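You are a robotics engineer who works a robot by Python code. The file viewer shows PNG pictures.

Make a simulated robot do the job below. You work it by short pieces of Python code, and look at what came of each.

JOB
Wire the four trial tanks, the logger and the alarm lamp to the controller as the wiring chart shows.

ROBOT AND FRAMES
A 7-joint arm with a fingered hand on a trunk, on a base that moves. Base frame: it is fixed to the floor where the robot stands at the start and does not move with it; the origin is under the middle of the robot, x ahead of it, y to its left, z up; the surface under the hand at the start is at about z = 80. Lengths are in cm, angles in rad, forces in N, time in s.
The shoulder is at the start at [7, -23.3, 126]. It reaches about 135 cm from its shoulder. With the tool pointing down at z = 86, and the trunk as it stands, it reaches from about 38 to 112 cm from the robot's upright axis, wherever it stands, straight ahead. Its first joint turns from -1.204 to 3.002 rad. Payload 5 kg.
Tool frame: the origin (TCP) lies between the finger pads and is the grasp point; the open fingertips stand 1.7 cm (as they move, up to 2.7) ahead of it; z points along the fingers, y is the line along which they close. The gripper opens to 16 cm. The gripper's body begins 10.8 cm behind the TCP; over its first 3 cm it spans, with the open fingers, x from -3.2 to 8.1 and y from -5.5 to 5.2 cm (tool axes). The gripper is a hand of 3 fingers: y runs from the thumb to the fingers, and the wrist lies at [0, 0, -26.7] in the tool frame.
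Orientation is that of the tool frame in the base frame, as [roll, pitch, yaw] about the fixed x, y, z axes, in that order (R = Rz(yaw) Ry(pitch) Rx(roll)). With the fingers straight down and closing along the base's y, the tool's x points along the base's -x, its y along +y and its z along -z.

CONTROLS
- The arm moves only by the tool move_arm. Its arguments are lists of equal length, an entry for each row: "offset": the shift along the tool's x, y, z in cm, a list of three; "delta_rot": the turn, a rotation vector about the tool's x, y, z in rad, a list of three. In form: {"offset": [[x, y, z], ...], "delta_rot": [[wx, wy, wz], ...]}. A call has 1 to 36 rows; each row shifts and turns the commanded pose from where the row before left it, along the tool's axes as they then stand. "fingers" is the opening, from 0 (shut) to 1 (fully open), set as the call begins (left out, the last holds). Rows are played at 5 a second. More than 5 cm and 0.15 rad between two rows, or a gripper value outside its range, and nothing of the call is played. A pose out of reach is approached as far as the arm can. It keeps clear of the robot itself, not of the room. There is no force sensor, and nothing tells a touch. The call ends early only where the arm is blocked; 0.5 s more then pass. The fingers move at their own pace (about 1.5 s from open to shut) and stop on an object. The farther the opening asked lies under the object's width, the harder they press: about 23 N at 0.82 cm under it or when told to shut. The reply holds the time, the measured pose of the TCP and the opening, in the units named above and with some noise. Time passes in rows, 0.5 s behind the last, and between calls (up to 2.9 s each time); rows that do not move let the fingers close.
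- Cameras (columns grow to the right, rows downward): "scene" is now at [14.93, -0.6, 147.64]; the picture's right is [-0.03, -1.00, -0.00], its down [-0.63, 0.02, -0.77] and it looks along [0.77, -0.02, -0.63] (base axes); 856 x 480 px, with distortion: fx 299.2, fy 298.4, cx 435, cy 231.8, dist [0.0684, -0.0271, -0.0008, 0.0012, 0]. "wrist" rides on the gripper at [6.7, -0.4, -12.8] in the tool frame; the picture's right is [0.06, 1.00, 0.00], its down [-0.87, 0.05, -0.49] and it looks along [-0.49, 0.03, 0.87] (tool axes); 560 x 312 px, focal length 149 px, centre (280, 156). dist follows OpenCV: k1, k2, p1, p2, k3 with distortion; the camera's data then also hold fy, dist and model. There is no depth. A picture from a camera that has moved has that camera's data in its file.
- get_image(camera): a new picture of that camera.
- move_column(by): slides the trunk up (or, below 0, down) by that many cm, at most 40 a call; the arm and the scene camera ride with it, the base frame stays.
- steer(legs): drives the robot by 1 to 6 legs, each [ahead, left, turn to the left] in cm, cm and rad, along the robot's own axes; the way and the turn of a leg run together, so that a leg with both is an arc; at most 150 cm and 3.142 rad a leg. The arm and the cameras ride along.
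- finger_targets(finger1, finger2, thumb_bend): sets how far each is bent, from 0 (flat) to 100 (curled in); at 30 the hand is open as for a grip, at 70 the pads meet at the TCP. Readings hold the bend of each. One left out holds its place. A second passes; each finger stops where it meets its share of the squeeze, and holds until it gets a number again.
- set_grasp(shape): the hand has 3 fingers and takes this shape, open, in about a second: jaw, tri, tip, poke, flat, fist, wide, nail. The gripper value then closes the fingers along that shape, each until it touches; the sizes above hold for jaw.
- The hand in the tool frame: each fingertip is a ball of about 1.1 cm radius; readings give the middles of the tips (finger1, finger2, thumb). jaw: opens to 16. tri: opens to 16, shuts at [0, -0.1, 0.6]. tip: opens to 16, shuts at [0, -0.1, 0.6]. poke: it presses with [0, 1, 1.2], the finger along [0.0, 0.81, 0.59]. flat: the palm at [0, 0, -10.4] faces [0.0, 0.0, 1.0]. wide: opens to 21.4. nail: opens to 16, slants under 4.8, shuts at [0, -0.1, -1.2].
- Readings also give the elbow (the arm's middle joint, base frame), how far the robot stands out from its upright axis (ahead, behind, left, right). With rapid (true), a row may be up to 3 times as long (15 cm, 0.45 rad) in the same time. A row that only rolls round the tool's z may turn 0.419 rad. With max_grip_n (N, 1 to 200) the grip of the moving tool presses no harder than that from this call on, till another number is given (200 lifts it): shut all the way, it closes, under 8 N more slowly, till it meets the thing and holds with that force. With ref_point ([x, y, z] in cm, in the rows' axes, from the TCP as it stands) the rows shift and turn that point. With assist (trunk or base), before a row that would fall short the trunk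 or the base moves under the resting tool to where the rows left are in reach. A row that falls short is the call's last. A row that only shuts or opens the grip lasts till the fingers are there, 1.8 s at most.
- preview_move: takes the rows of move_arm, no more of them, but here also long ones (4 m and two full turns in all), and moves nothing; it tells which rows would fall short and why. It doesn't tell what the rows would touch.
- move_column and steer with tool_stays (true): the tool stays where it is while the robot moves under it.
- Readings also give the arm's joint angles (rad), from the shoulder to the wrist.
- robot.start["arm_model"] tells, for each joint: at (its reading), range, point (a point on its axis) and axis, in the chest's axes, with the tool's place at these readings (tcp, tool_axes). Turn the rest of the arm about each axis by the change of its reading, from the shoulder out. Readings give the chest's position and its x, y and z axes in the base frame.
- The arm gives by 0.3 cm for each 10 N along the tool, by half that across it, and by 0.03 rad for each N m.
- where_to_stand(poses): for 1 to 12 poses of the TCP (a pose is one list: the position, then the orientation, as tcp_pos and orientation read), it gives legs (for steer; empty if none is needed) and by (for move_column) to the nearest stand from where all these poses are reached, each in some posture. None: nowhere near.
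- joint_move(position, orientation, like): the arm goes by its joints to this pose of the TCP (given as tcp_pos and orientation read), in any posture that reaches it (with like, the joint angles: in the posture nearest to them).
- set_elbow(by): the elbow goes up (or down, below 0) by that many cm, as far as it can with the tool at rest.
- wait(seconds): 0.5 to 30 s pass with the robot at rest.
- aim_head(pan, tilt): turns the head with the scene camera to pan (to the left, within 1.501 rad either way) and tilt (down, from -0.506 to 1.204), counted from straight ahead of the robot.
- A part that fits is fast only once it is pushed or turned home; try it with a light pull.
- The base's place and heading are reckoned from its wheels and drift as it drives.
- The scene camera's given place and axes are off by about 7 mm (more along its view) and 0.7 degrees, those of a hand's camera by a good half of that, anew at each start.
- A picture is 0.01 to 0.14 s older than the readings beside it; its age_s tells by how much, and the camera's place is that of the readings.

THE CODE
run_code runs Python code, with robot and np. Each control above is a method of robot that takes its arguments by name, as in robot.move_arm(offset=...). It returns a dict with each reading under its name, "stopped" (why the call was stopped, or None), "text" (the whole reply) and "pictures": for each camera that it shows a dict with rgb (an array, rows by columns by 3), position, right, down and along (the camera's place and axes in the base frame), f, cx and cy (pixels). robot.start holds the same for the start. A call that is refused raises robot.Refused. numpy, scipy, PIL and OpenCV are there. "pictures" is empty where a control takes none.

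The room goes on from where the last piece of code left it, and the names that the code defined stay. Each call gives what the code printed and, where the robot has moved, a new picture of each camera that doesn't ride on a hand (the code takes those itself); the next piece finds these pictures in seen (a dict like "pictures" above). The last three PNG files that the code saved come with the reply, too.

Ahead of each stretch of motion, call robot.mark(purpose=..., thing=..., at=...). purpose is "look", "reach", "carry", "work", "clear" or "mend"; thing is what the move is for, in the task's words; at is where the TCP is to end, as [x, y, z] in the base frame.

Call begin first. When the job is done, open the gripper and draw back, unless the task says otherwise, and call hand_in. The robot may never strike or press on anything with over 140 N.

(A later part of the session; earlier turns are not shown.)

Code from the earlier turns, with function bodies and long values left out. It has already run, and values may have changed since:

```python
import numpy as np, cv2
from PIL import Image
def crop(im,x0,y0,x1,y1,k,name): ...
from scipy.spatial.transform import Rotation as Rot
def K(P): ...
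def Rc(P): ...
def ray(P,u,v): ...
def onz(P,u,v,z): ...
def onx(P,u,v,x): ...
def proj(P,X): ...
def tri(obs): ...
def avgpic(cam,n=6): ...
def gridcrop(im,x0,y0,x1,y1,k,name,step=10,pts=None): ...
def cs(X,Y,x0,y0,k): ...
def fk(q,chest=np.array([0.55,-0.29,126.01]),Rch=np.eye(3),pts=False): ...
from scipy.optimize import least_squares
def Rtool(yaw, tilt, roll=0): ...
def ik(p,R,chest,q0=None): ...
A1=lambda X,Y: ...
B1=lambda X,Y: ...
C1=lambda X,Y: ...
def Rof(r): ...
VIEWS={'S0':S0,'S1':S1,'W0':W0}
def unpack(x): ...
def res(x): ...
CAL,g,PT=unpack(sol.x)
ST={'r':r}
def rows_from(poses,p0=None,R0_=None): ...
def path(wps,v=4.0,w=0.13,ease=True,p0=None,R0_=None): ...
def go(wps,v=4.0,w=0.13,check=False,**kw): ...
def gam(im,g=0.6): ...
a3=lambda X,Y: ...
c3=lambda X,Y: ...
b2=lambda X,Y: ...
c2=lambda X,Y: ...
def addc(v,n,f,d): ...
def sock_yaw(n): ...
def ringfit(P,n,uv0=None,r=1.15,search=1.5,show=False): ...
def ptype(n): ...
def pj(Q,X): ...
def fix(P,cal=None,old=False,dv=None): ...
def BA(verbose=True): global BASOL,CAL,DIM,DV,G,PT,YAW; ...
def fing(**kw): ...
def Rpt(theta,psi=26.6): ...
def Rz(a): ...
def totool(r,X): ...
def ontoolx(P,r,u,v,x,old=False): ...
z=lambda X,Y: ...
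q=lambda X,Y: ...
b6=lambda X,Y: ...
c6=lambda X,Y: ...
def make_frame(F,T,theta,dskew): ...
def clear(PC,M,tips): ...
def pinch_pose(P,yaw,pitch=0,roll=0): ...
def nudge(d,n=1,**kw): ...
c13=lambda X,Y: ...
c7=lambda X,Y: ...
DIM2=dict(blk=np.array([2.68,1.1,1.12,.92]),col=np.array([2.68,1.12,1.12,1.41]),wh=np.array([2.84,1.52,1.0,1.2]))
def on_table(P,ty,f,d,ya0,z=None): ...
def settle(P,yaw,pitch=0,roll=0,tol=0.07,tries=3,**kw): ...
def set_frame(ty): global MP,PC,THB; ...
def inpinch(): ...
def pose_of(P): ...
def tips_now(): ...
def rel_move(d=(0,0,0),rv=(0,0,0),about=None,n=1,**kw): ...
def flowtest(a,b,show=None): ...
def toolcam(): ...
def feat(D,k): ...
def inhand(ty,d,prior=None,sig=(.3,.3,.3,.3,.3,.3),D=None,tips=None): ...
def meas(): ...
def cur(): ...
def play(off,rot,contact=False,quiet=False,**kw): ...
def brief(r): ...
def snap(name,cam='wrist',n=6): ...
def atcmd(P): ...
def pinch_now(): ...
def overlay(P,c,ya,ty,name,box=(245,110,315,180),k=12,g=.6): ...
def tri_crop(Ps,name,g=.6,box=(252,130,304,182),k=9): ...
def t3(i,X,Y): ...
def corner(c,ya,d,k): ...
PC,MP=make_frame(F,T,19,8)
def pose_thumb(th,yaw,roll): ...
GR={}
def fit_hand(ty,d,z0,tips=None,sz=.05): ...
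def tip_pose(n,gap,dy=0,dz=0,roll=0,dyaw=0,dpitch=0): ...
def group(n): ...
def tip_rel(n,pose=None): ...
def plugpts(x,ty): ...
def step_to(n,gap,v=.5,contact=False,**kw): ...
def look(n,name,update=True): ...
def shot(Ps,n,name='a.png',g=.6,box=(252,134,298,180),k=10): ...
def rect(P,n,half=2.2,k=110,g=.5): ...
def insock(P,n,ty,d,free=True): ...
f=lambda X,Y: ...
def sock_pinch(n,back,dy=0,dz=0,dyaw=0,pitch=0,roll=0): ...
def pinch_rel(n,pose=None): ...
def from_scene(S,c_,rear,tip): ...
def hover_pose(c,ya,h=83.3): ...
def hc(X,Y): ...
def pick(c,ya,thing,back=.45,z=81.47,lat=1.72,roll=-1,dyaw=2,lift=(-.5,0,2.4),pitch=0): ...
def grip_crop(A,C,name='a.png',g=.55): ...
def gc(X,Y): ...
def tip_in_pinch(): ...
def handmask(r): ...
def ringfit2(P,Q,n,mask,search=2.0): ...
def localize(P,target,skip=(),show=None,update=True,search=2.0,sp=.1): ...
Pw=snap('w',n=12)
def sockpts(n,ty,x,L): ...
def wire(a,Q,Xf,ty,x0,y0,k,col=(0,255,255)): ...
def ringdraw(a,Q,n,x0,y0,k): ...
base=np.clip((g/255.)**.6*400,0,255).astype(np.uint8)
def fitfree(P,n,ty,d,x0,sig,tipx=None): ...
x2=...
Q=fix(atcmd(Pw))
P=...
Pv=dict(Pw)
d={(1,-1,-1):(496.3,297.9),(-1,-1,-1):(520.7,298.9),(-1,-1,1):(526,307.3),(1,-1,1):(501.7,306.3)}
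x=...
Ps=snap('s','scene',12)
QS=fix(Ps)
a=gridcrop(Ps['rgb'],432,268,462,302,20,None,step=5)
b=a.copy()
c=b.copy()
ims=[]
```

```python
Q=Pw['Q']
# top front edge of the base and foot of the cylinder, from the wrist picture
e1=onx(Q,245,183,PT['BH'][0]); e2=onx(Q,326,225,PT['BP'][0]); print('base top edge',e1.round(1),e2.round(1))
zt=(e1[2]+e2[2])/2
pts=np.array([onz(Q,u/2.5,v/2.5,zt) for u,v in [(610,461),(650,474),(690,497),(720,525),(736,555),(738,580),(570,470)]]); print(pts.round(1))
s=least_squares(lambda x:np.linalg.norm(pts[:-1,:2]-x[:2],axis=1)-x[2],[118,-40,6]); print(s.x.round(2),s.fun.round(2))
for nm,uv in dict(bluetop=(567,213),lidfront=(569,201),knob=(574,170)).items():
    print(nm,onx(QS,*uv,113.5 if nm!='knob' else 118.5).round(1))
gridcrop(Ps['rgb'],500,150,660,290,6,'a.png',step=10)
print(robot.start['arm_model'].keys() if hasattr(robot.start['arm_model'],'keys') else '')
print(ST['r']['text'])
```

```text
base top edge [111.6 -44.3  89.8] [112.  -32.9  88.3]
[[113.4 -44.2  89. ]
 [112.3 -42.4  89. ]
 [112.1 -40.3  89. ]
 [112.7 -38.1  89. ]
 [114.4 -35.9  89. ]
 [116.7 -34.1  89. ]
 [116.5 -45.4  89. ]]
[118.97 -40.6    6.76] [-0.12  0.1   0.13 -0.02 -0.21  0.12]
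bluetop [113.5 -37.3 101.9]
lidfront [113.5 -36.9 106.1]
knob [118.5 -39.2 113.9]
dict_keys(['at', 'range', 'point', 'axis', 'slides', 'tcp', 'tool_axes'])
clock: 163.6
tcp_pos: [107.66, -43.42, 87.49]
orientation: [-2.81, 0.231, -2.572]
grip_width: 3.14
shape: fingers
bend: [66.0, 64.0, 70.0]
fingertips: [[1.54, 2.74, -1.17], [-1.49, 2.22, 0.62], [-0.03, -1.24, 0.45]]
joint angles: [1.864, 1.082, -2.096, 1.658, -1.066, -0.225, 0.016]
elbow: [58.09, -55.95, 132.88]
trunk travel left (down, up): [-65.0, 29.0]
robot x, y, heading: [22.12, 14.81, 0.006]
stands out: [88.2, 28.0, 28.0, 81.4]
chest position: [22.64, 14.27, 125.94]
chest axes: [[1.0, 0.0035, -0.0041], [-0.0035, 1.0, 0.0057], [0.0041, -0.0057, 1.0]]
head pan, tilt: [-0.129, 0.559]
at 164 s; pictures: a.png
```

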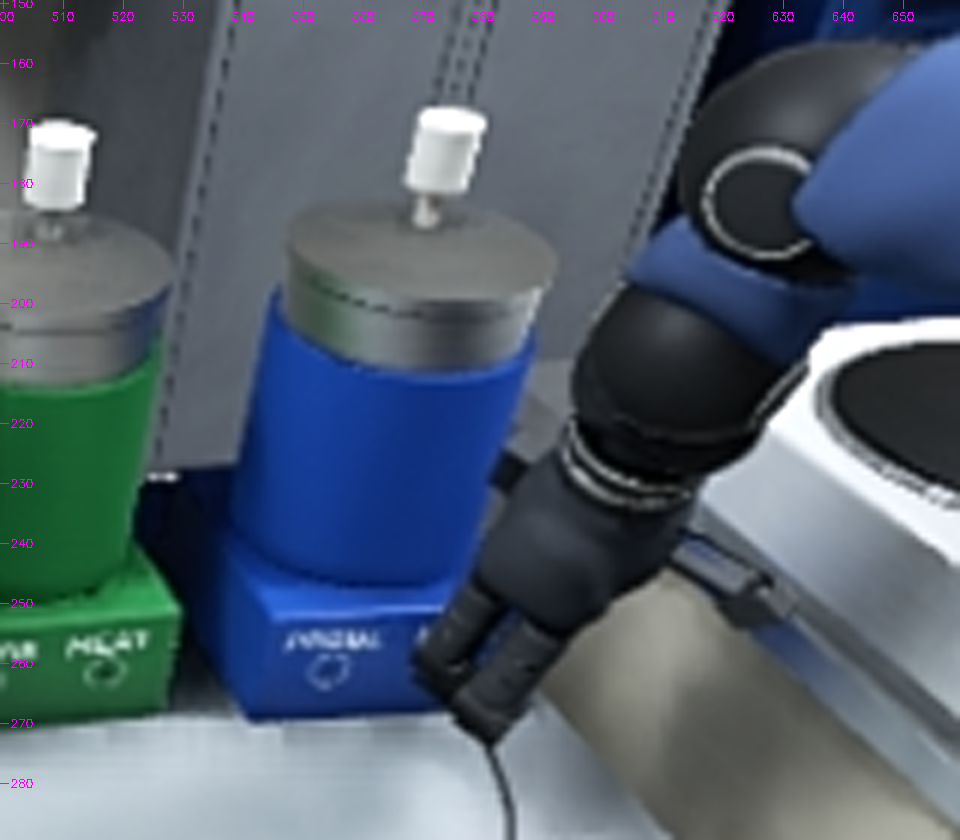

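```python
YB=np.degrees(sock_yaw('BH')); print(YB)
cB=np.array([-1.6,-.04,-1.36]); aB=np.array([np.cos(np.radians(41)),0,np.sin(np.radians(41))]); nB=np.array([-aB[2],0,aB[0]])
g_=cB-.35*aB+1.6*nB+[0,-.25,0]
tgt=sock_pinch('BH',-g_[0],g_[1],g_[2],dyaw=2,pitch=22,roll=0)
robot.mark(purpose='mend',thing='black lead, plug at the blue tank HEAT socket',at=tgt[0].round(1).tolist())
off,rot=path([tgt],v=2,w=.11); print(robot.preview_move(offset=off,delta_rot=rot)['text'])
play(off,rot)
P1=snap('BHm1',n=10); localize(P1,'BH',update=False); print(pinch_rel('BH'),inpinch())
xB=np.array([.78,np.radians(2),np.radians(41),.05,0.01,0.02])
a=gridcrop(gam(P1['rgb'],.5),250,125,310,185,12,None,step=5); b=a.copy(); wire(a,P1['Q'],lambda L:sockpts('BH','blk',xB,L),'blk',250,125,12); ringdraw(a,P1['Q'],'BH',250,125,12)
Image.fromarray(np.hstack([b,a])).save('a.png')
```

```text
-3.1256953925578235
every row is in reach
fingertips at the last pose, as now bent (base frame): [[105.3, -41.7, 83.0], [108.7, -41.2, 83.7], [108.5, -44.9, 83.7]]
t 165.1 meas-cmd [ 0.12 -0.04  0.11] [-0.1 -0.1 -0.1] tcp [107.86 -43.7   83.74] tips [[1.54, 2.74, -1.17], [-1.49, 2.22, 0.62], [-0.03, -1.24, 0.45]] w 3.14 
rings BH 0.46(0.0,0.1) | seen-cmd [0.02 0.17 0.14] [ 0.  -0.   0.1]
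[-2.86 -0.31 -0.33] [[-3.54  1.55  0.61]
 [-0.13  2.27 -0.1 ]
 [-0.16 -1.49  0.07]]
at 165 s; pictures: scene, a.png
```

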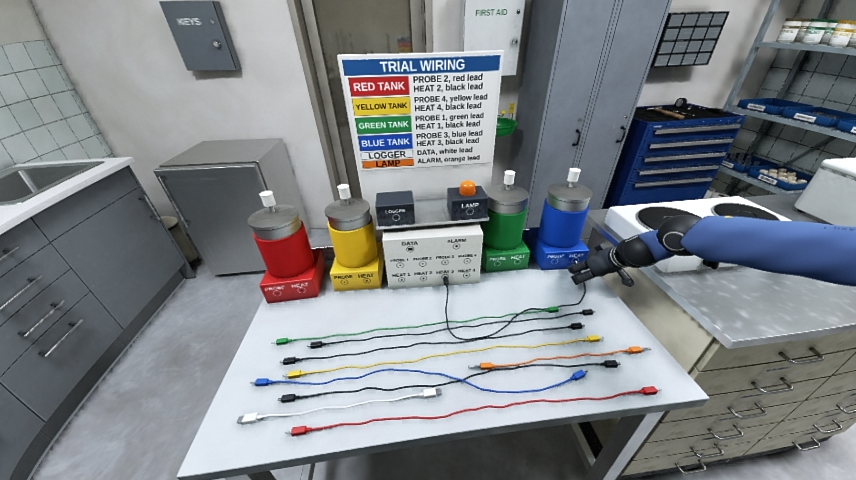

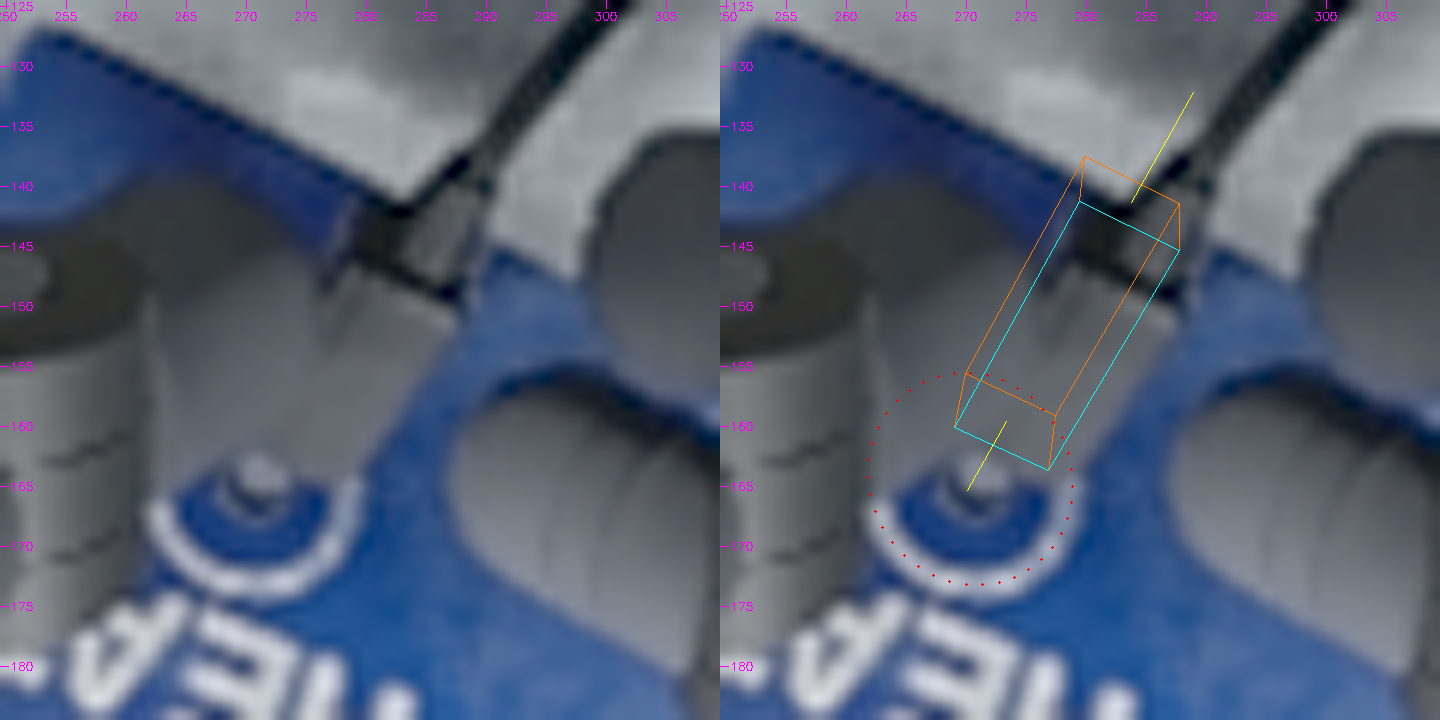

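```python
def fitmulti(obs,n,ty,x0,sig,D=None,freeD=False):
    D0=np.array(DIM2[ty] if D is None else D,float); M=Rz(np.degrees(sock_yaw(n)))
    def W(x,ks):
        D=D0+(x[6:10] if freeD else 0); L=np.array([feat(D,k) for k in ks])
        return PT[n]+((L-[D[0]/2+x[0],0,0])@Rot.from_euler('ZYX',[x[1],-x[2],x[3]]).as_matrix().T+[0,x[4],x[5]])@M.T
    x0=np.r_[x0,np.zeros(4)] if freeD else np.array(x0,float); sig=np.r_[sig,.2,.08,.08,.1] if freeD else np.array(sig)
    def res(x): return np.r_[np.concatenate([((pj(P['Q'],W(x,list(d)))-np.array(list(d.values())))/.4).ravel() for P,d in obs]),(x-x0)/sig]
    s=least_squares(res,x0); x=s.x; sd=np.sqrt(np.diag(np.linalg.inv(s.jac.T@s.jac)))
    t=(W(x,['t',('p',0,0,0),'r'])-PT[n])@M
    print('gap %.2f+-%.2f'%(x[0],sd[0]),'ypr',np.degrees(x[1:4]).round(1),np.degrees(sd[1:4]).round(1),'off',x[4:6].round(2),x[6:].round(2),'tip,c,r',t.round(2).tolist(),'\n  res',(s.fun[:-len(x0)]*.4).round(1)); return x
o1=(Pw,{(-1,-1,1):(285.5,131.3),(-1,1,1):(291.6,137),(1,1,1):(279.8,152.8),'r':(294,126.7)})
o2=(P1,{(-1,-1,1):(278.8,145.6),(-1,1,1):(287.8,150.2),(1,1,1):(277.6,165.3),'r':(289.3,138.6),(-1,-1,-1):(280.3,140.8)})
sg=[1,.3,.6,.3,.05,.15]
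for ob in ([o1,o2],[o2],[o1]):
    x=fitmulti(ob,'BH','blk',[.7,0,.5,0,0,0],sg)
x=fitmulti([o1,o2],'BH','blk',[.7,0,.5,0,0,0],sg,freeD=True)
x=fitmulti([o2],'BH','blk',[.7,0,.5,0,0,0],sg)
a=gridcrop(np.clip((P1['rgb']/255.)**.6*400,0,255).astype(np.uint8),260,130,300,178,18,None,step=5); b=a.copy(); wire(a,P1['Q'],lambda L:sockpts('BH','blk',x,L),'blk',260,130,18); ringdraw(a,P1['Q'],'BH',260,130,18)
Image.fromarray(np.hstack([b,a])).save('a.png')
```

```text
gap 0.94+-0.05 ypr [ 3.4 24.1  3.7] [0.6 1.2 2. ] off [0.05 0.01] [] tip,c,r [[-0.02, 0.05, -0.0], [-2.07, -0.07, -0.92], [-4.37, -0.21, -1.95]] 
  res [ 0.2  0.9  0.7  0.4 -0.2  0.7  1.4 -0.5 -0.5  0.7 -0.7  0.4 -0.8 -0.2 -0.4 -1.3  0.1 -0.8]
gap 0.77+-0.18 ypr [ 2.  25.9  1.5] [1.  1.9 2.2] off [ 0.06 -0.05] [] tip,c,r [[0.13, 0.06, 0.01], [-1.89, -0.01, -0.97], [-4.17, -0.09, -2.08]] 
  res [ 0.2  0.9 -0.1  0.5 -0.7 -0.   0.1 -1.1  0.1 -0.5]
gap 0.75+-0.09 ypr [ 2.1 40.4  2.2] [1.1 3.4 5.2] off [ 0.   -0.02] [] tip,c,r [[0.13, 0.01, 0.09], [-1.58, -0.05, -1.37], [-3.51, -0.12, -3.01]] 
  res [ 0.1  0.3  0.3 -0.5 -0.3  0.2 -0.1  0. ]
gap 1.07+-0.08 ypr [ 3.  25.7  6.1] [0.7 1.6 2.3] off [0.04 0.13] [-0.11  0.03 -0.14  0.  ] tip,c,r [[-0.13, 0.03, 0.06], [-2.1, -0.07, -0.89], [-4.33, -0.18, -1.96]] 
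  res [ 0.   0.9  0.7  0.5  0.1  0.2  1.3 -0.2 -0.6  0.2 -0.6  0.4 -0.6 -0.4 -0.4 -1.1 -0.  -0.1]
gap 0.77+-0.18 ypr [ 2.  25.9  1.5] [1.  1.9 2.2] off [ 0.06 -0.05] [] tip,c,r [[0.13, 0.06, 0.01], [-1.89, -0.01, -0.97], [-4.17, -0.09, -2.08]] 
  res [ 0.2  0.9 -0.1  0.5 -0.7 -0.   0.1 -1.1  0.1 -0.5]
at 165 s; pictures: a.png
```

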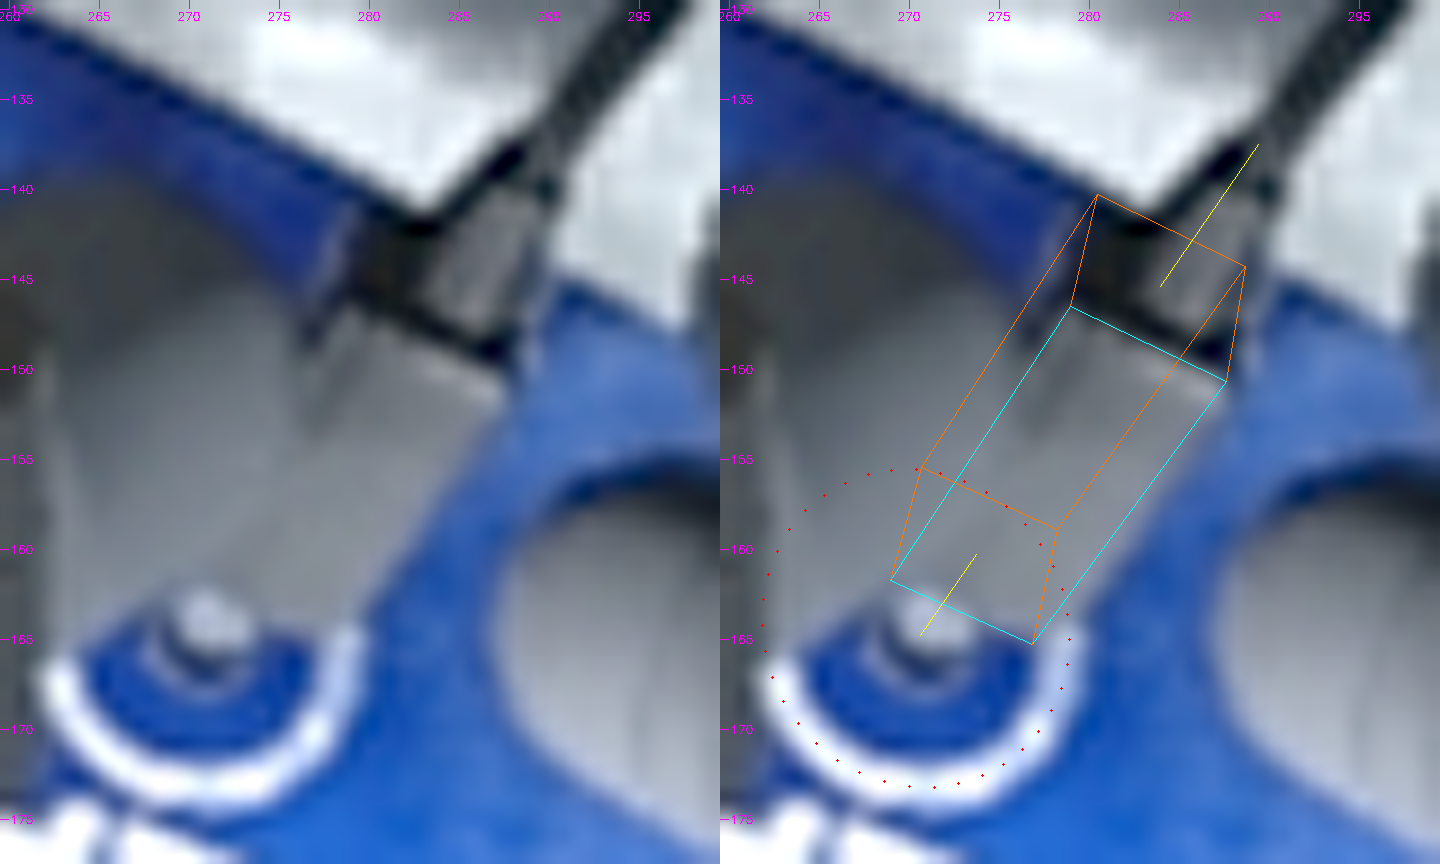

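```python
ST['cmd']=P1['true']; ST['var']=[.02**2,.001**2]
aB=np.array([np.cos(np.radians(24.5)),0,np.sin(np.radians(24.5))]); nB=np.array([-aB[2],0,aB[0]])
gB=np.array([-2.02,-.06,-.94])-.35*aB
def sp(n,g,**k): return sock_pinch(n,-g[0],g[1],g[2],**k)
robot.mark(purpose='mend',thing='black lead, plug at the blue tank HEAT socket',at=sp('BH',gB,pitch=22)[0].round(1).tolist())
go([sp('BH',gB+.6*nB+[0,-.22,0],dyaw=3,pitch=23),sp('BH',gB+.05*nB+[0,-.2,0],dyaw=3,pitch=24),sp('BH',gB+[0,-.08,0],dyaw=3,pitch=24)],v=.45,contact=True)
A=snap('g0'); fing(finger2=75); B=snap('g1',n=10); localize(B,'BH',update=False); print(inpinch(),pinch_rel('BH'),pinch_rel('BH',B['true']))
localize(A,'BH',update=False)
Image.fromarray(np.hstack([gridcrop(gam(P['rgb'],.5),255,135,300,185,16,None,step=5) for P in (A,B)])).save('a.png')
```

```text
t 166.2 meas-cmd [-0.1  -0.2  -0.11] [-0.2  0.1 -0.4] tcp [108.39 -43.58  82.95] tips [[1.54, 2.74, -1.17], [-1.49, 2.22, 0.62], [-0.03, -1.24, 0.45]] w 3.14 
t 167.3 bend [66.0, 70.0, 70.0] tips [[1.54, 2.74, -1.17], [-1.49, 1.45, 0.31], [-0.01, -1.37, 0.47]] d 3.19 
rings BH 0.41(0.0,-0.0) | seen-cmd [-0.03  0.01 -0.12] [-0.   0.1  0. ]
[[-3.54  1.55  0.61]
 [ 0.05  1.56  0.3 ]
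 [-0.13 -1.62  0.06]] [-2.34 -0.14 -1.09] [-2.37 -0.13 -1.2 ]
rings BH 0.42(0.0,-0.0) | seen-cmd [-0.03 -0.04 -0.13] [-0.  0. -0.]
at 167 s; pictures: scene, a.png
```

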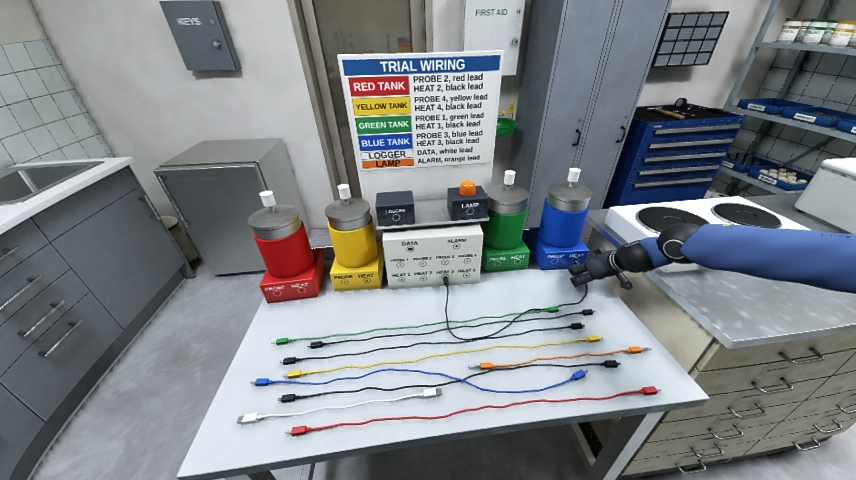

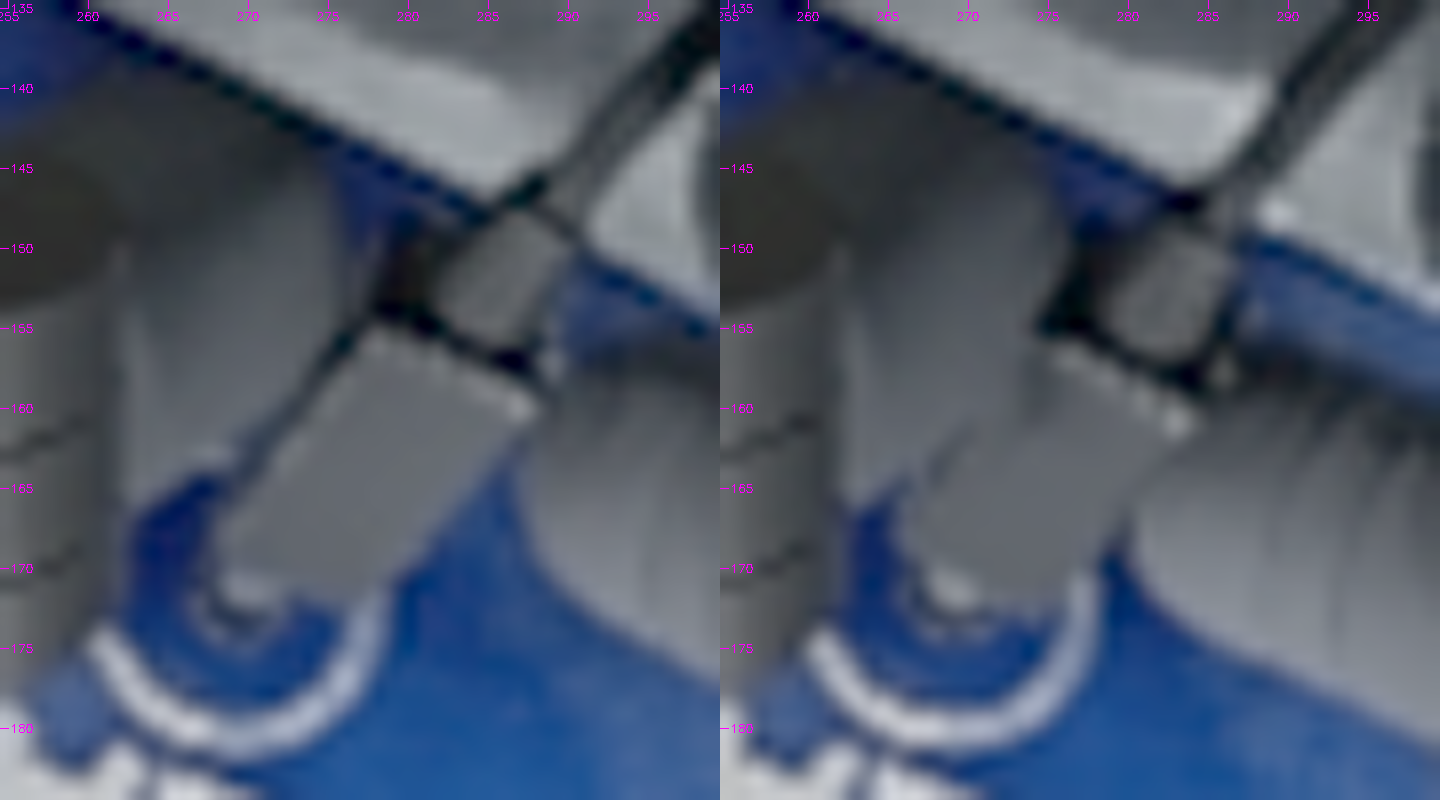

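```python
oA=(A,{(-1,-1,1):(277.8,154.3),(-1,1,1):(287.8,159),(1,1,1):(277,173.5),(1,-1,1):(267.7,168.8),'r':(289.3,147.3),(-1,-1,-1):(279.3,148)})
oB=(B,{(-1,-1,1):(275.2,155.3),(-1,1,1):(284.8,159.9),(1,1,1):(275.6,173),(1,-1,1):(265.8,168.3),'r':(285.6,148),(-1,-1,-1):(277,148.5)})
x=fitmulti([o1,o2,oA],'BH','blk',[.9,0,.42,0,0,0],sg,freeD=True)
xA=fitmulti([oA],'BH','blk',[.9,0,.42,0,0,0],[.1,.3,.3,.3,.05,.1])
xb=fitmulti([oB],'BH','blk',[.9,0,.42,0,0,0],[.1,.3,.3,.3,.05,.1])
ims=[]
for P,x in((A,xA),(B,xb)):
    a=gridcrop(np.clip((P['rgb']/255.)**.6*400,0,255).astype(np.uint8),258,140,298,184,18,None,step=5); wire(a,P['Q'],lambda L:sockpts('BH','blk',x,L),'blk',258,140,18); ringdraw(a,P['Q'],'BH',258,140,18); ims.append(a)
Image.fromarray(np.hstack(ims)).save('a.png')
def set_grip_from_sock(P,n,ty,x):
    p,R=P['true']; D=DIM2[ty]; W=sockpts(n,ty,x,[[0,0,0],[1,0,0],[0,1,0],[0,0,1],feat(D,'t')]); Rp=(W[1:4]-W[0]).T
    c=(R.T@(W[0]-p)-PC)@MP; e=Rot.from_matrix(MP.T@R.T@Rp).as_euler('ZYX'); xx=np.r_[c,e[0],-e[1],e[2]]
    Rq=Rot.from_euler('ZYX',[xx[3],-xx[4],0]).as_matrix(); GR.update(ty=ty,x=xx,R=MP@Rq,tip=R.T@(W[4]-p),L=D[3]); print('in hand',c.round(2),np.degrees(xx[3:]).round(1),'tip',tip_in_pinch())
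set_grip_from_sock(B,'BH','blk',xb); print(tip_rel('BH',B['true']))
```

```text
gap 1.08+-0.08 ypr [ 3.2 25.1  4.2] [0.6 1.2 1.6] off [0.06 0.17] [-0.07  0.05 -0.16  0.  ] tip,c,r [[-0.15, 0.05, 0.1], [-2.15, -0.06, -0.84], [-4.4, -0.18, -1.9]] 
  res [ 0.2  0.8  1.1  0.5  0.4  0.5  1.6 -0.3 -0.4  0.6 -0.2  0.6 -0.3 -0.1 -0.2 -0.8 -0.1  0.1 -0.3  0.1 -0.6  0.3 -0.8 -0.8 -0.2 -0.3 -0.3 -1.2  0.2  0.3]
gap 0.92+-0.08 ypr [ 2.7 23.9  0.6] [0.7 1.1 1.9] off [0.07 0.01] [] tip,c,r [[0.0, 0.07, 0.01], [-2.05, -0.03, -0.9], [-4.36, -0.14, -1.92]] 
  res [ 0.3  1.  -0.4  0.5 -0.9 -0.7  0.   0.4 -0.  -1.2  0.5 -0.3]
gap 0.90+-0.09 ypr [ 5.4 19.3  1. ] [0.6 1.  1.8] off [ 0.03 -0.05] [] tip,c,r [[0.02, 0.03, -0.04], [-2.1, -0.17, -0.79], [-4.47, -0.4, -1.63]] 
  res [-0.3  0.9 -0.3  0.4 -0.8 -0.5  0.5  0.6  0.3 -0.9  0.4 -0.5]
in hand [ 0.42 -0.06  0.27] [ 2.3 -4.6  2. ] tip [2.66 0.03 0.09]
(array([ 0.02,  0.03, -0.04]), array([ 5.4, 19.3, -1. ]))
at 167 s; pictures: a.png
```

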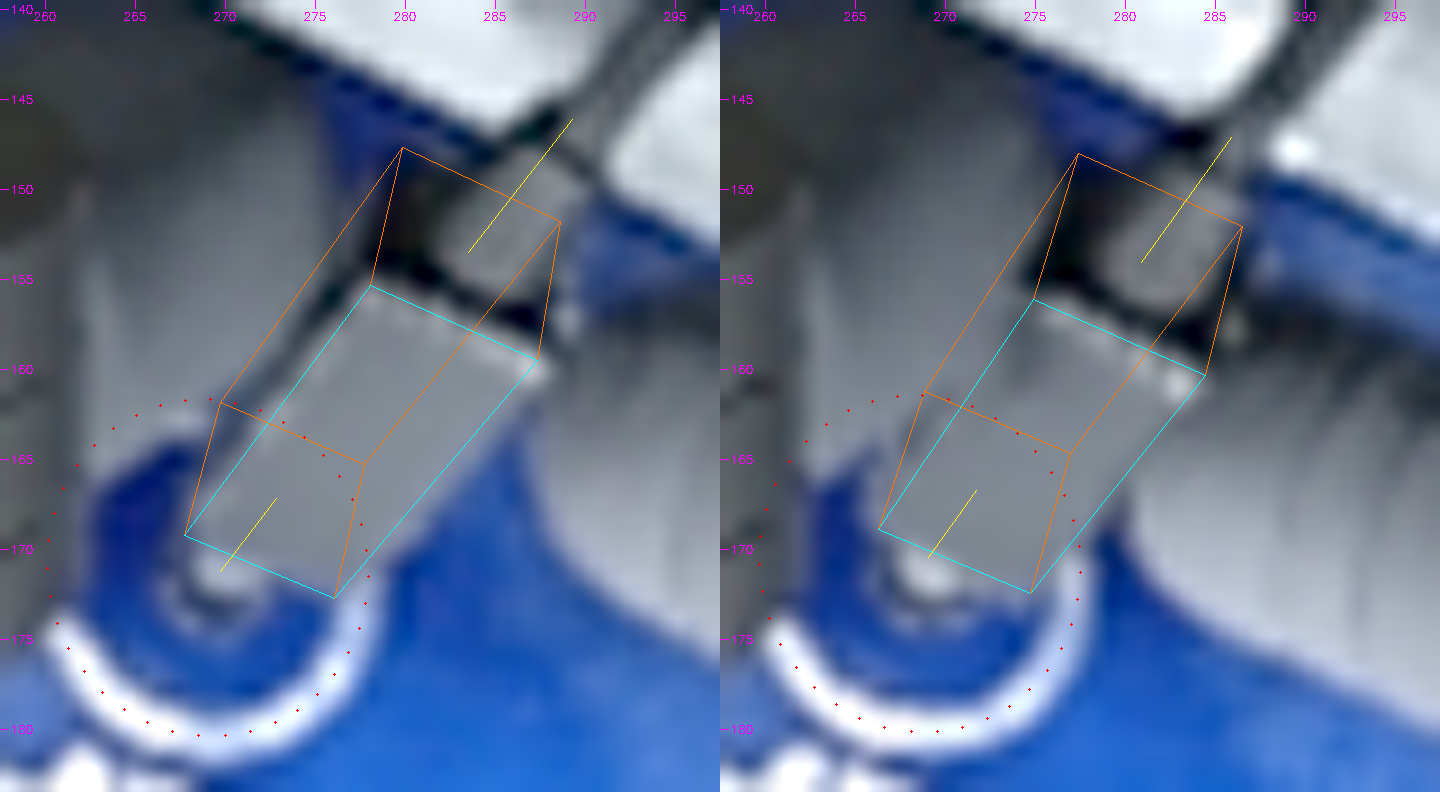

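```python
ST['cmd']=B['true']; ST['var']=[.02**2,.001**2]
robot.mark(purpose='work',thing='black lead into the blue tank HEAT socket',at=tip_pose('BH',-.95)[0].round(1).tolist())
t,e=tip_rel('BH'); 
go([tip_pose('BH',0,dpitch=e[1]*f,dyaw=e[0]*f,roll=-1,dy=t[1]*f,dz=t[2]*f) for f in (.66,.33,0)]+[tip_pose('BH',-.25,roll=-1)+(.2,)],v=1,w=.09,contact=True)
C=look('BH','BHm2',update=False); print(inpinch())
def show(Ps,n,name='a.png',box=(255,138,300,186),k=14,g=.6,gain=330):
    ims=[]
    for P in Ps:
        a=gridcrop(np.clip((P['rgb']/255.)**g*gain,0,255).astype(np.uint8),*box,k,None,step=5)
        pts=plugpts(GR['x'],GR['ty'])
        for p in pts: cv2.circle(a,(int(round((p[0]-box[0]+.5)*k)),int(round((p[1]-box[1]+.5)*k))),2,(0,255,255),-1)
        if 'Q' in P: ringdraw(a,P['Q'],n,box[0],box[1],k)
        ims.append(a)
    Image.fromarray(np.hstack(ims)).save(name)
show([B,C],'BH')
```

```text
t 169.3 meas-cmd [-0.02 -0.24 -0.01] [-0.1 -0.1 -0. ] tcp [108.36 -43.28  84.03] tips [[1.54, 2.74, -1.17], [-1.48, 1.46, 0.45], [0.03, -1.09, 0.41]] w 2.94 
rings BH 0.43(-0.0,-0.0) | seen-cmd [-0.02 -0.07 -0.05] [-0.  0. -0.]
tip [ 0.23 -0.07 -0.05] [-0. -0. -1.]
[[-3.54  1.55  0.61]
 [ 0.09  1.56  0.16]
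 [-0.29 -1.37  0.07]]
at 169 s; pictures: scene, a.png
```

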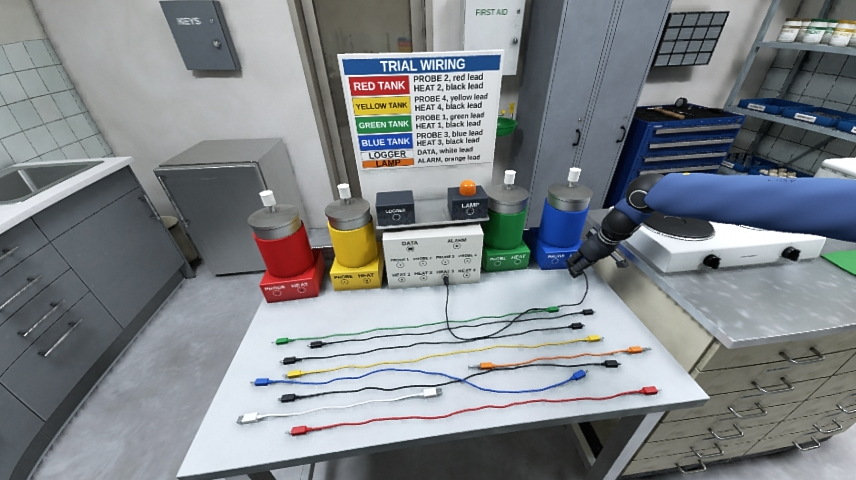

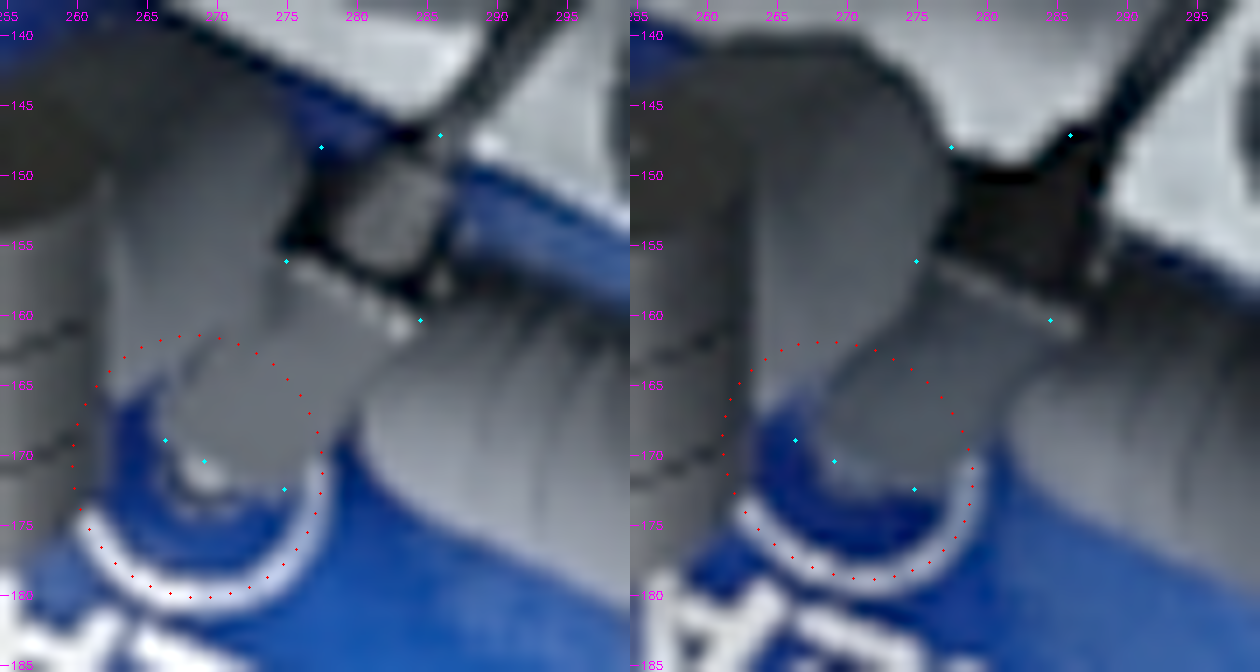

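```python
step_to('BH',-.7,v=.2,contact=True,roll=-1,dy=-.03,dz=.02)
D_=look('BH','BHm3',update=False); print(inpinch())
show([C,D_],'BH')
```

```text
t 170.5 meas-cmd [-0.18 -0.19 -0.01] [-0.2 -0.1 -0.1] tcp [108.81 -43.34  84.05] tips [[1.54, 2.74, -1.17], [-1.51, 1.58, 0.36], [-0.03, -1.01, 0.33]] w 2.9 
rings BH 0.42(0.0,-0.0) | seen-cmd [-0.06 -0.01 -0.09] [-0.  0.  0.]
tip [ 0.64 -0.05 -0.08] [ 0. -0. -1.]
[[-3.54  1.55  0.61]
 [ 0.04  1.69  0.24]
 [-0.29 -1.28  0.15]]
at 170 s; pictures: scene, a.png
```

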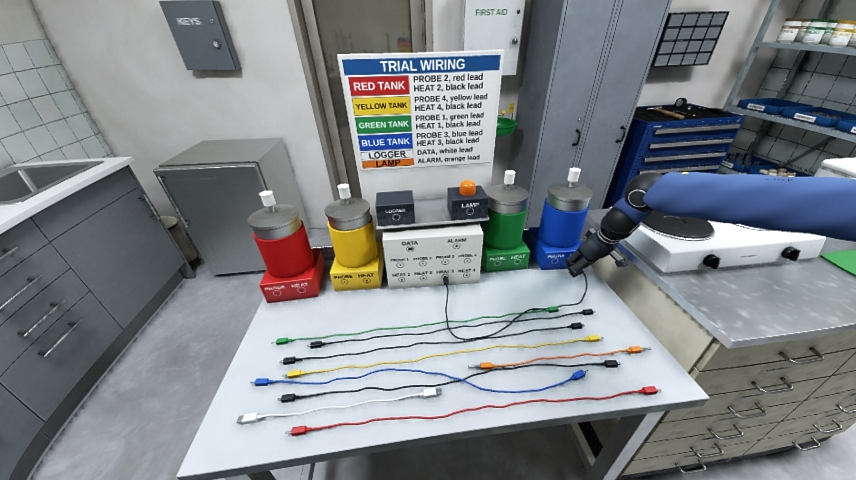

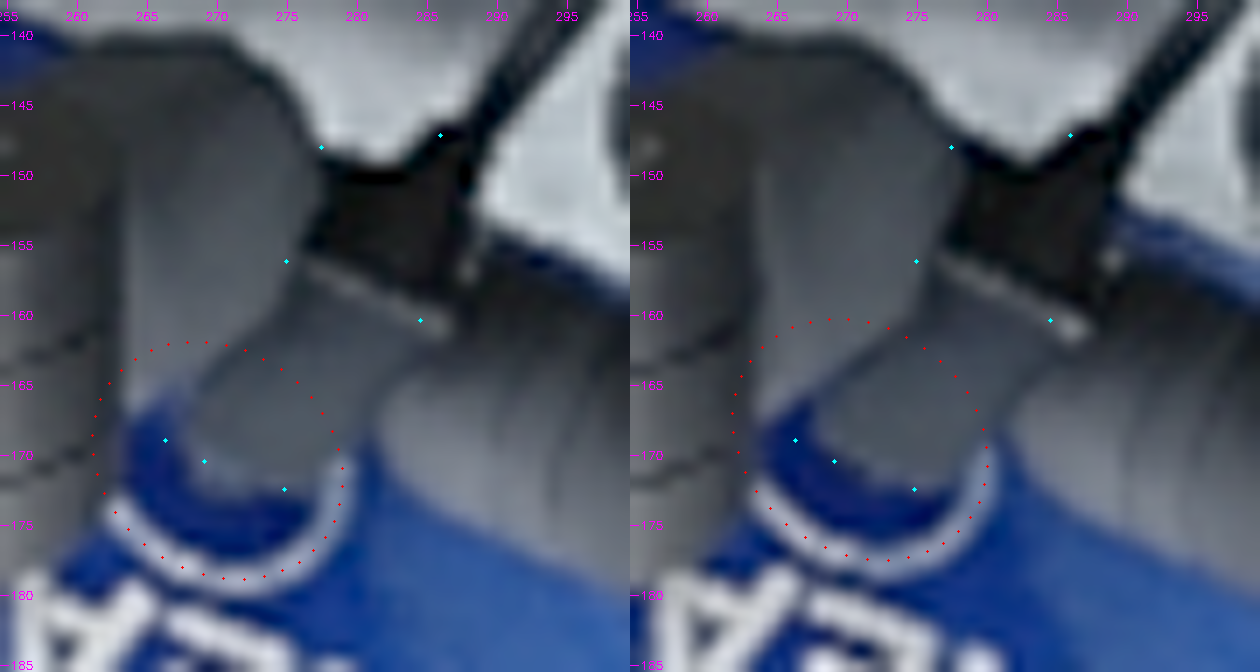

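```python
step_to('BH',-1.2,v=.2,contact=True,roll=-1,dy=-.05,dz=.05)
E_=look('BH','BHm4',update=False); print(inpinch())
show([D_,E_],'BH')
```

```text
t 171.5 meas-cmd [ 0.06 -0.02 -0.02] [-0.1 -0.1 -0. ] tcp [109.31 -43.39  84.08] tips [[1.54, 2.74, -1.17], [-1.53, 1.15, 0.25], [0.03, -1.62, 0.56]] w 3.46 
rings BH 0.34(0.0,0.0) | seen-cmd [0.01 0.08 0.03] [ 0. -0.  0.]
tip [1.21 0.03 0.08] [ 0.  0. -1.]
[[-3.54  1.55  0.61]
 [ 0.18  1.3   0.4 ]
 [-0.04 -1.86 -0.01]]
at 171 s; pictures: scene, a.png
```

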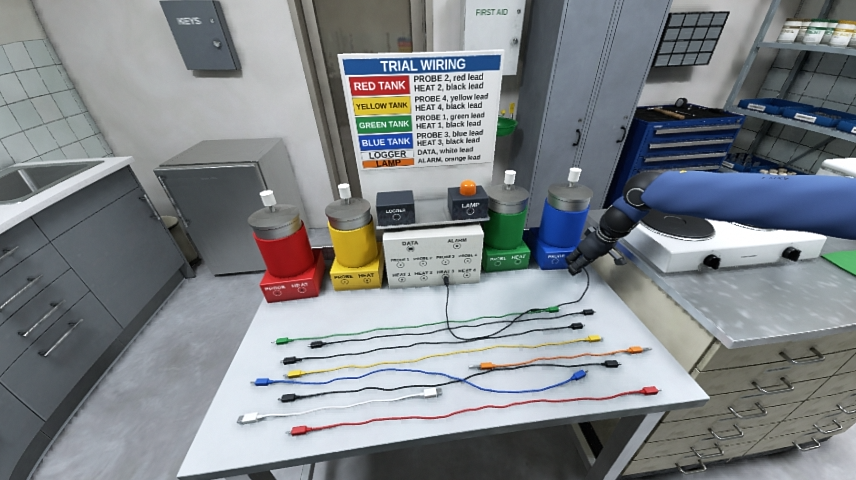

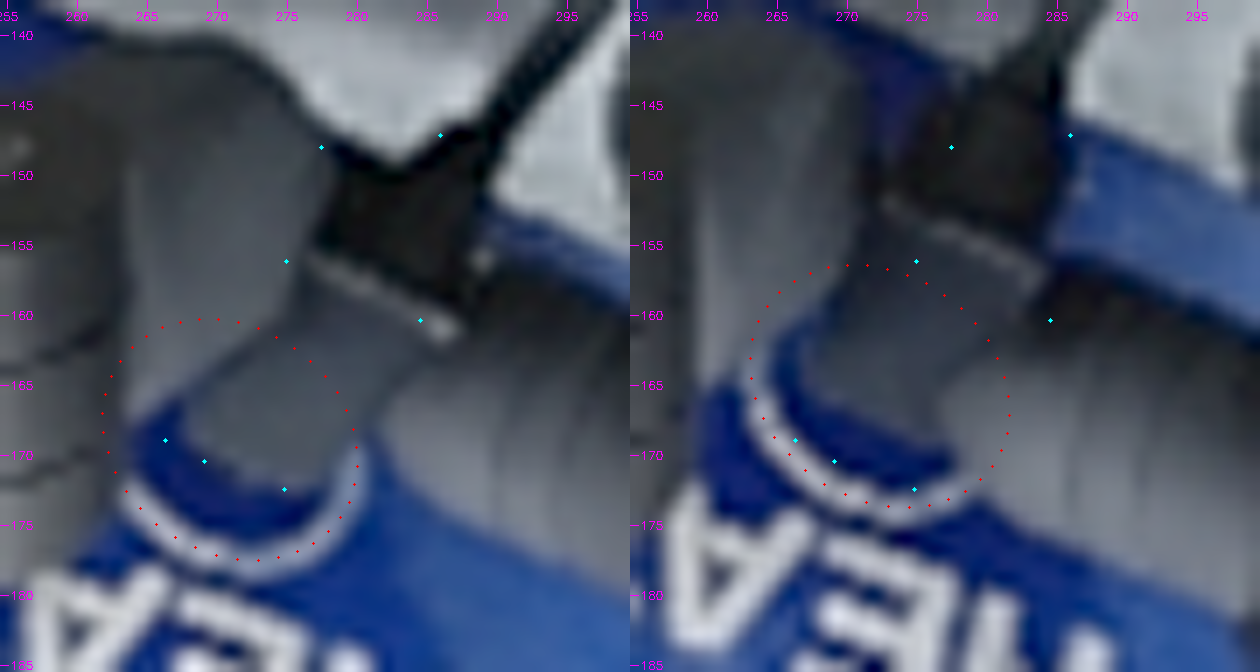

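```python
DIM2['blk']=np.array([2.6,1.08,.96,.92]); 
oC=(C,{(-1,-1,1):(276.3,155.3),(-1,1,1):(286.8,160.2),(1,1,1):(276.6,173),(1,-1,1):(267.4,168.4),'r':(287.3,147.3)})
oD=(D_,{(-1,-1,1):(276.8,155.2),(-1,1,1):(287.3,160.3),(1,1,1):(276.6,173.2),(1,-1,1):(267.7,168.4),'r':(288,147.3)})
oE=(E_,{(-1,-1,1):(272.6,151.3),(-1,1,1):(284.2,156.3),(1,1,1):(276.6,169.8),(1,-1,1):(267,165.3),'r':(283.7,141.5)})
ims=[]
for o in (oC,oD,oE):
    x=fitmulti([o],'BH','blk',[.5,0,0,0,0,0],[.6,.3,.3,.3,.04,.04]); P=o[0]
    a=gridcrop(np.clip((P['rgb']/255.)**.6*400,0,255).astype(np.uint8),260,136,294,180,16,None,step=5); wire(a,P['Q'],lambda L:sockpts('BH','blk',x,L),'blk',260,136,16); ringdraw(a,P['Q'],'BH',260,136,16); ims.append(a)
Image.fromarray(np.hstack(ims)).save('a.png')
Image.fromarray(np.hstack([cv2.resize(P['rgb'][60:260,180:400],None,fx=3.5,fy=3.5,interpolation=cv2.INTER_CUBIC) for P in (D_,E_)])).save('b.png')
```

```text
gap 0.78+-0.10 ypr [-0.6  1.6  1.7] [0.6 1.2 2.3] off [0.04 0.01] [] tip,c,r [[0.14, 0.04, 0.02], [-2.07, 0.06, -0.04], [-4.57, 0.09, -0.11]] 
  res [ 0.1  0.3 -0.4 -0.  -0.3 -0.5 -0.   0.2  0.4 -0.2]
gap 0.44+-0.09 ypr [-1.4  1.8  1.9] [0.7 1.2 2.3] off [0.06 0.02] [] tip,c,r [[0.48, 0.05, 0.04], [-1.73, 0.1, -0.03], [-4.23, 0.16, -0.11]] 
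  res [ 0.1  0.3 -0.5 -0.1 -0.2 -0.7 -0.3  0.1  0.4 -0.2]
gap 0.21+-0.09 ypr [6.  0.2 5.2] [0.6 1.1 2.3] off [0.02 0.02] [] tip,c,r [[0.7, 0.09, 0.03], [-1.5, -0.14, 0.02], [-3.99, -0.4, 0.01]] 
  res [ 0.6 -0.1 -0.5 -0.5 -0.2 -0.4  0.1  0.2 -0.1  0.5]
at 171 s; pictures: a.png, b.png
```

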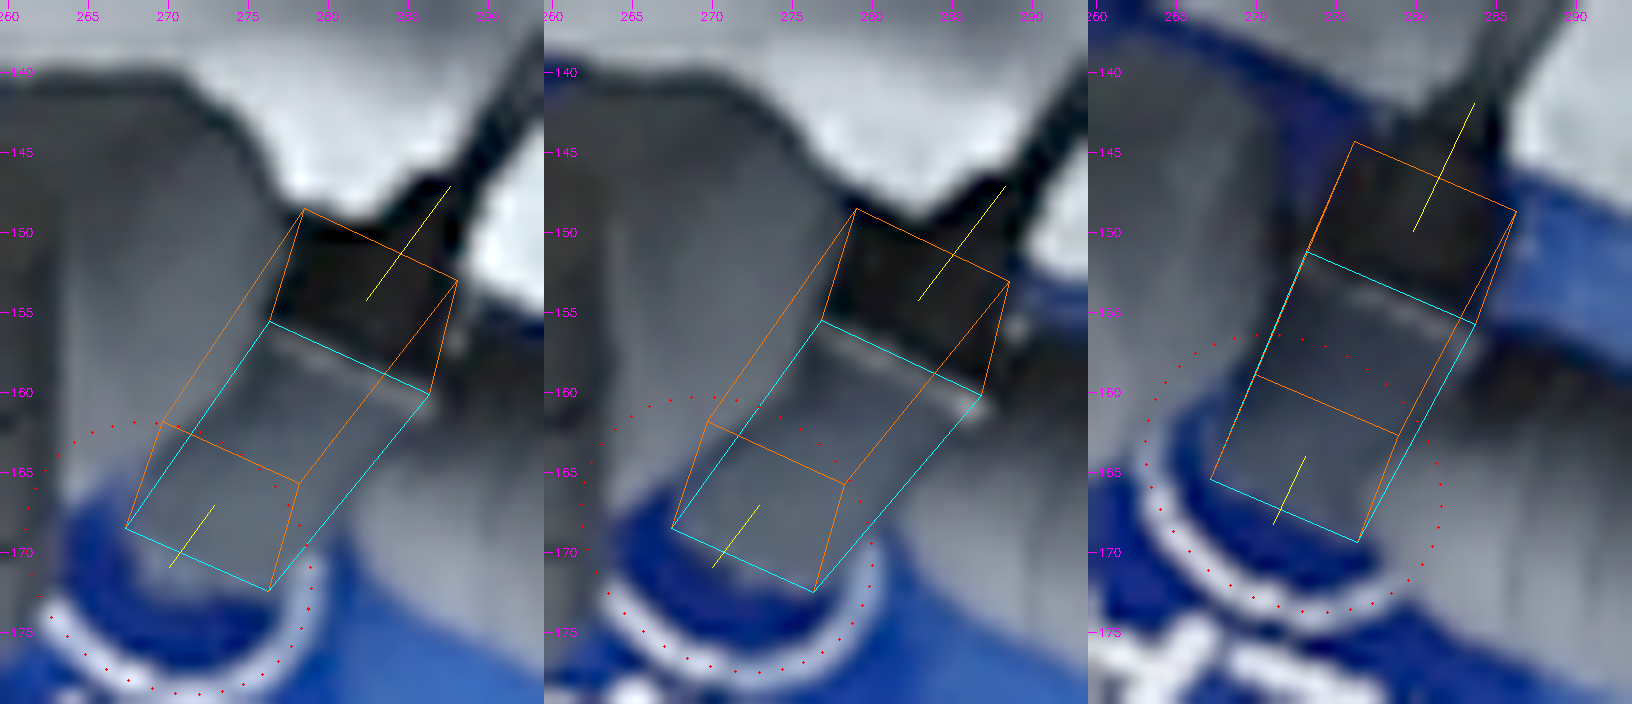

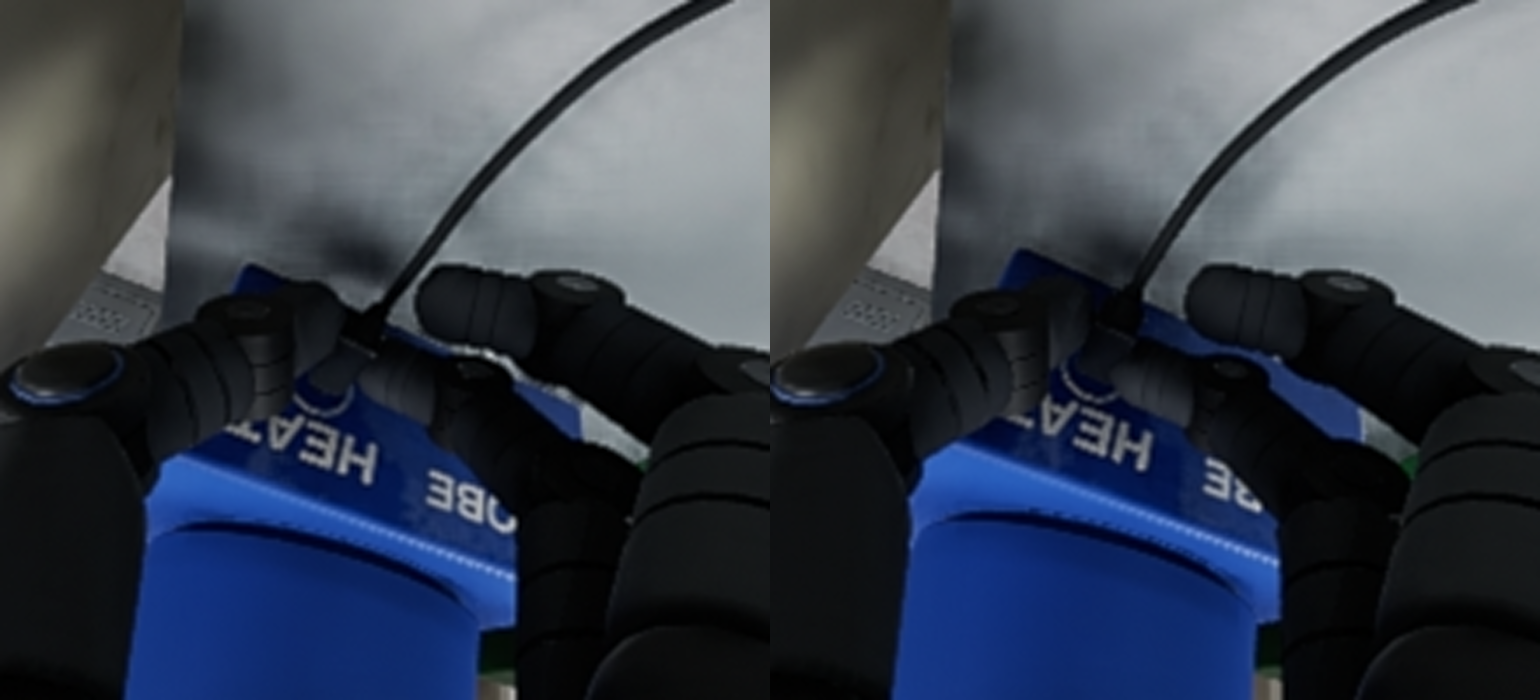

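```python
F_=snap('BHm5',n=16); localize(F_,'BH',update=False)
r=robot.get_image(camera='wrist'); print(r['text']); print([k for k in r])
show([E_,F_],'BH',k=15,gain=420)
```

```text
rings BH 0.35(0.0,0.0) | seen-cmd [0.01 0.08 0.03] [ 0. -0.  0.]
taken
['stopped', 'text', 'taken', 'pictures']
at 171 s; pictures: a.png
```

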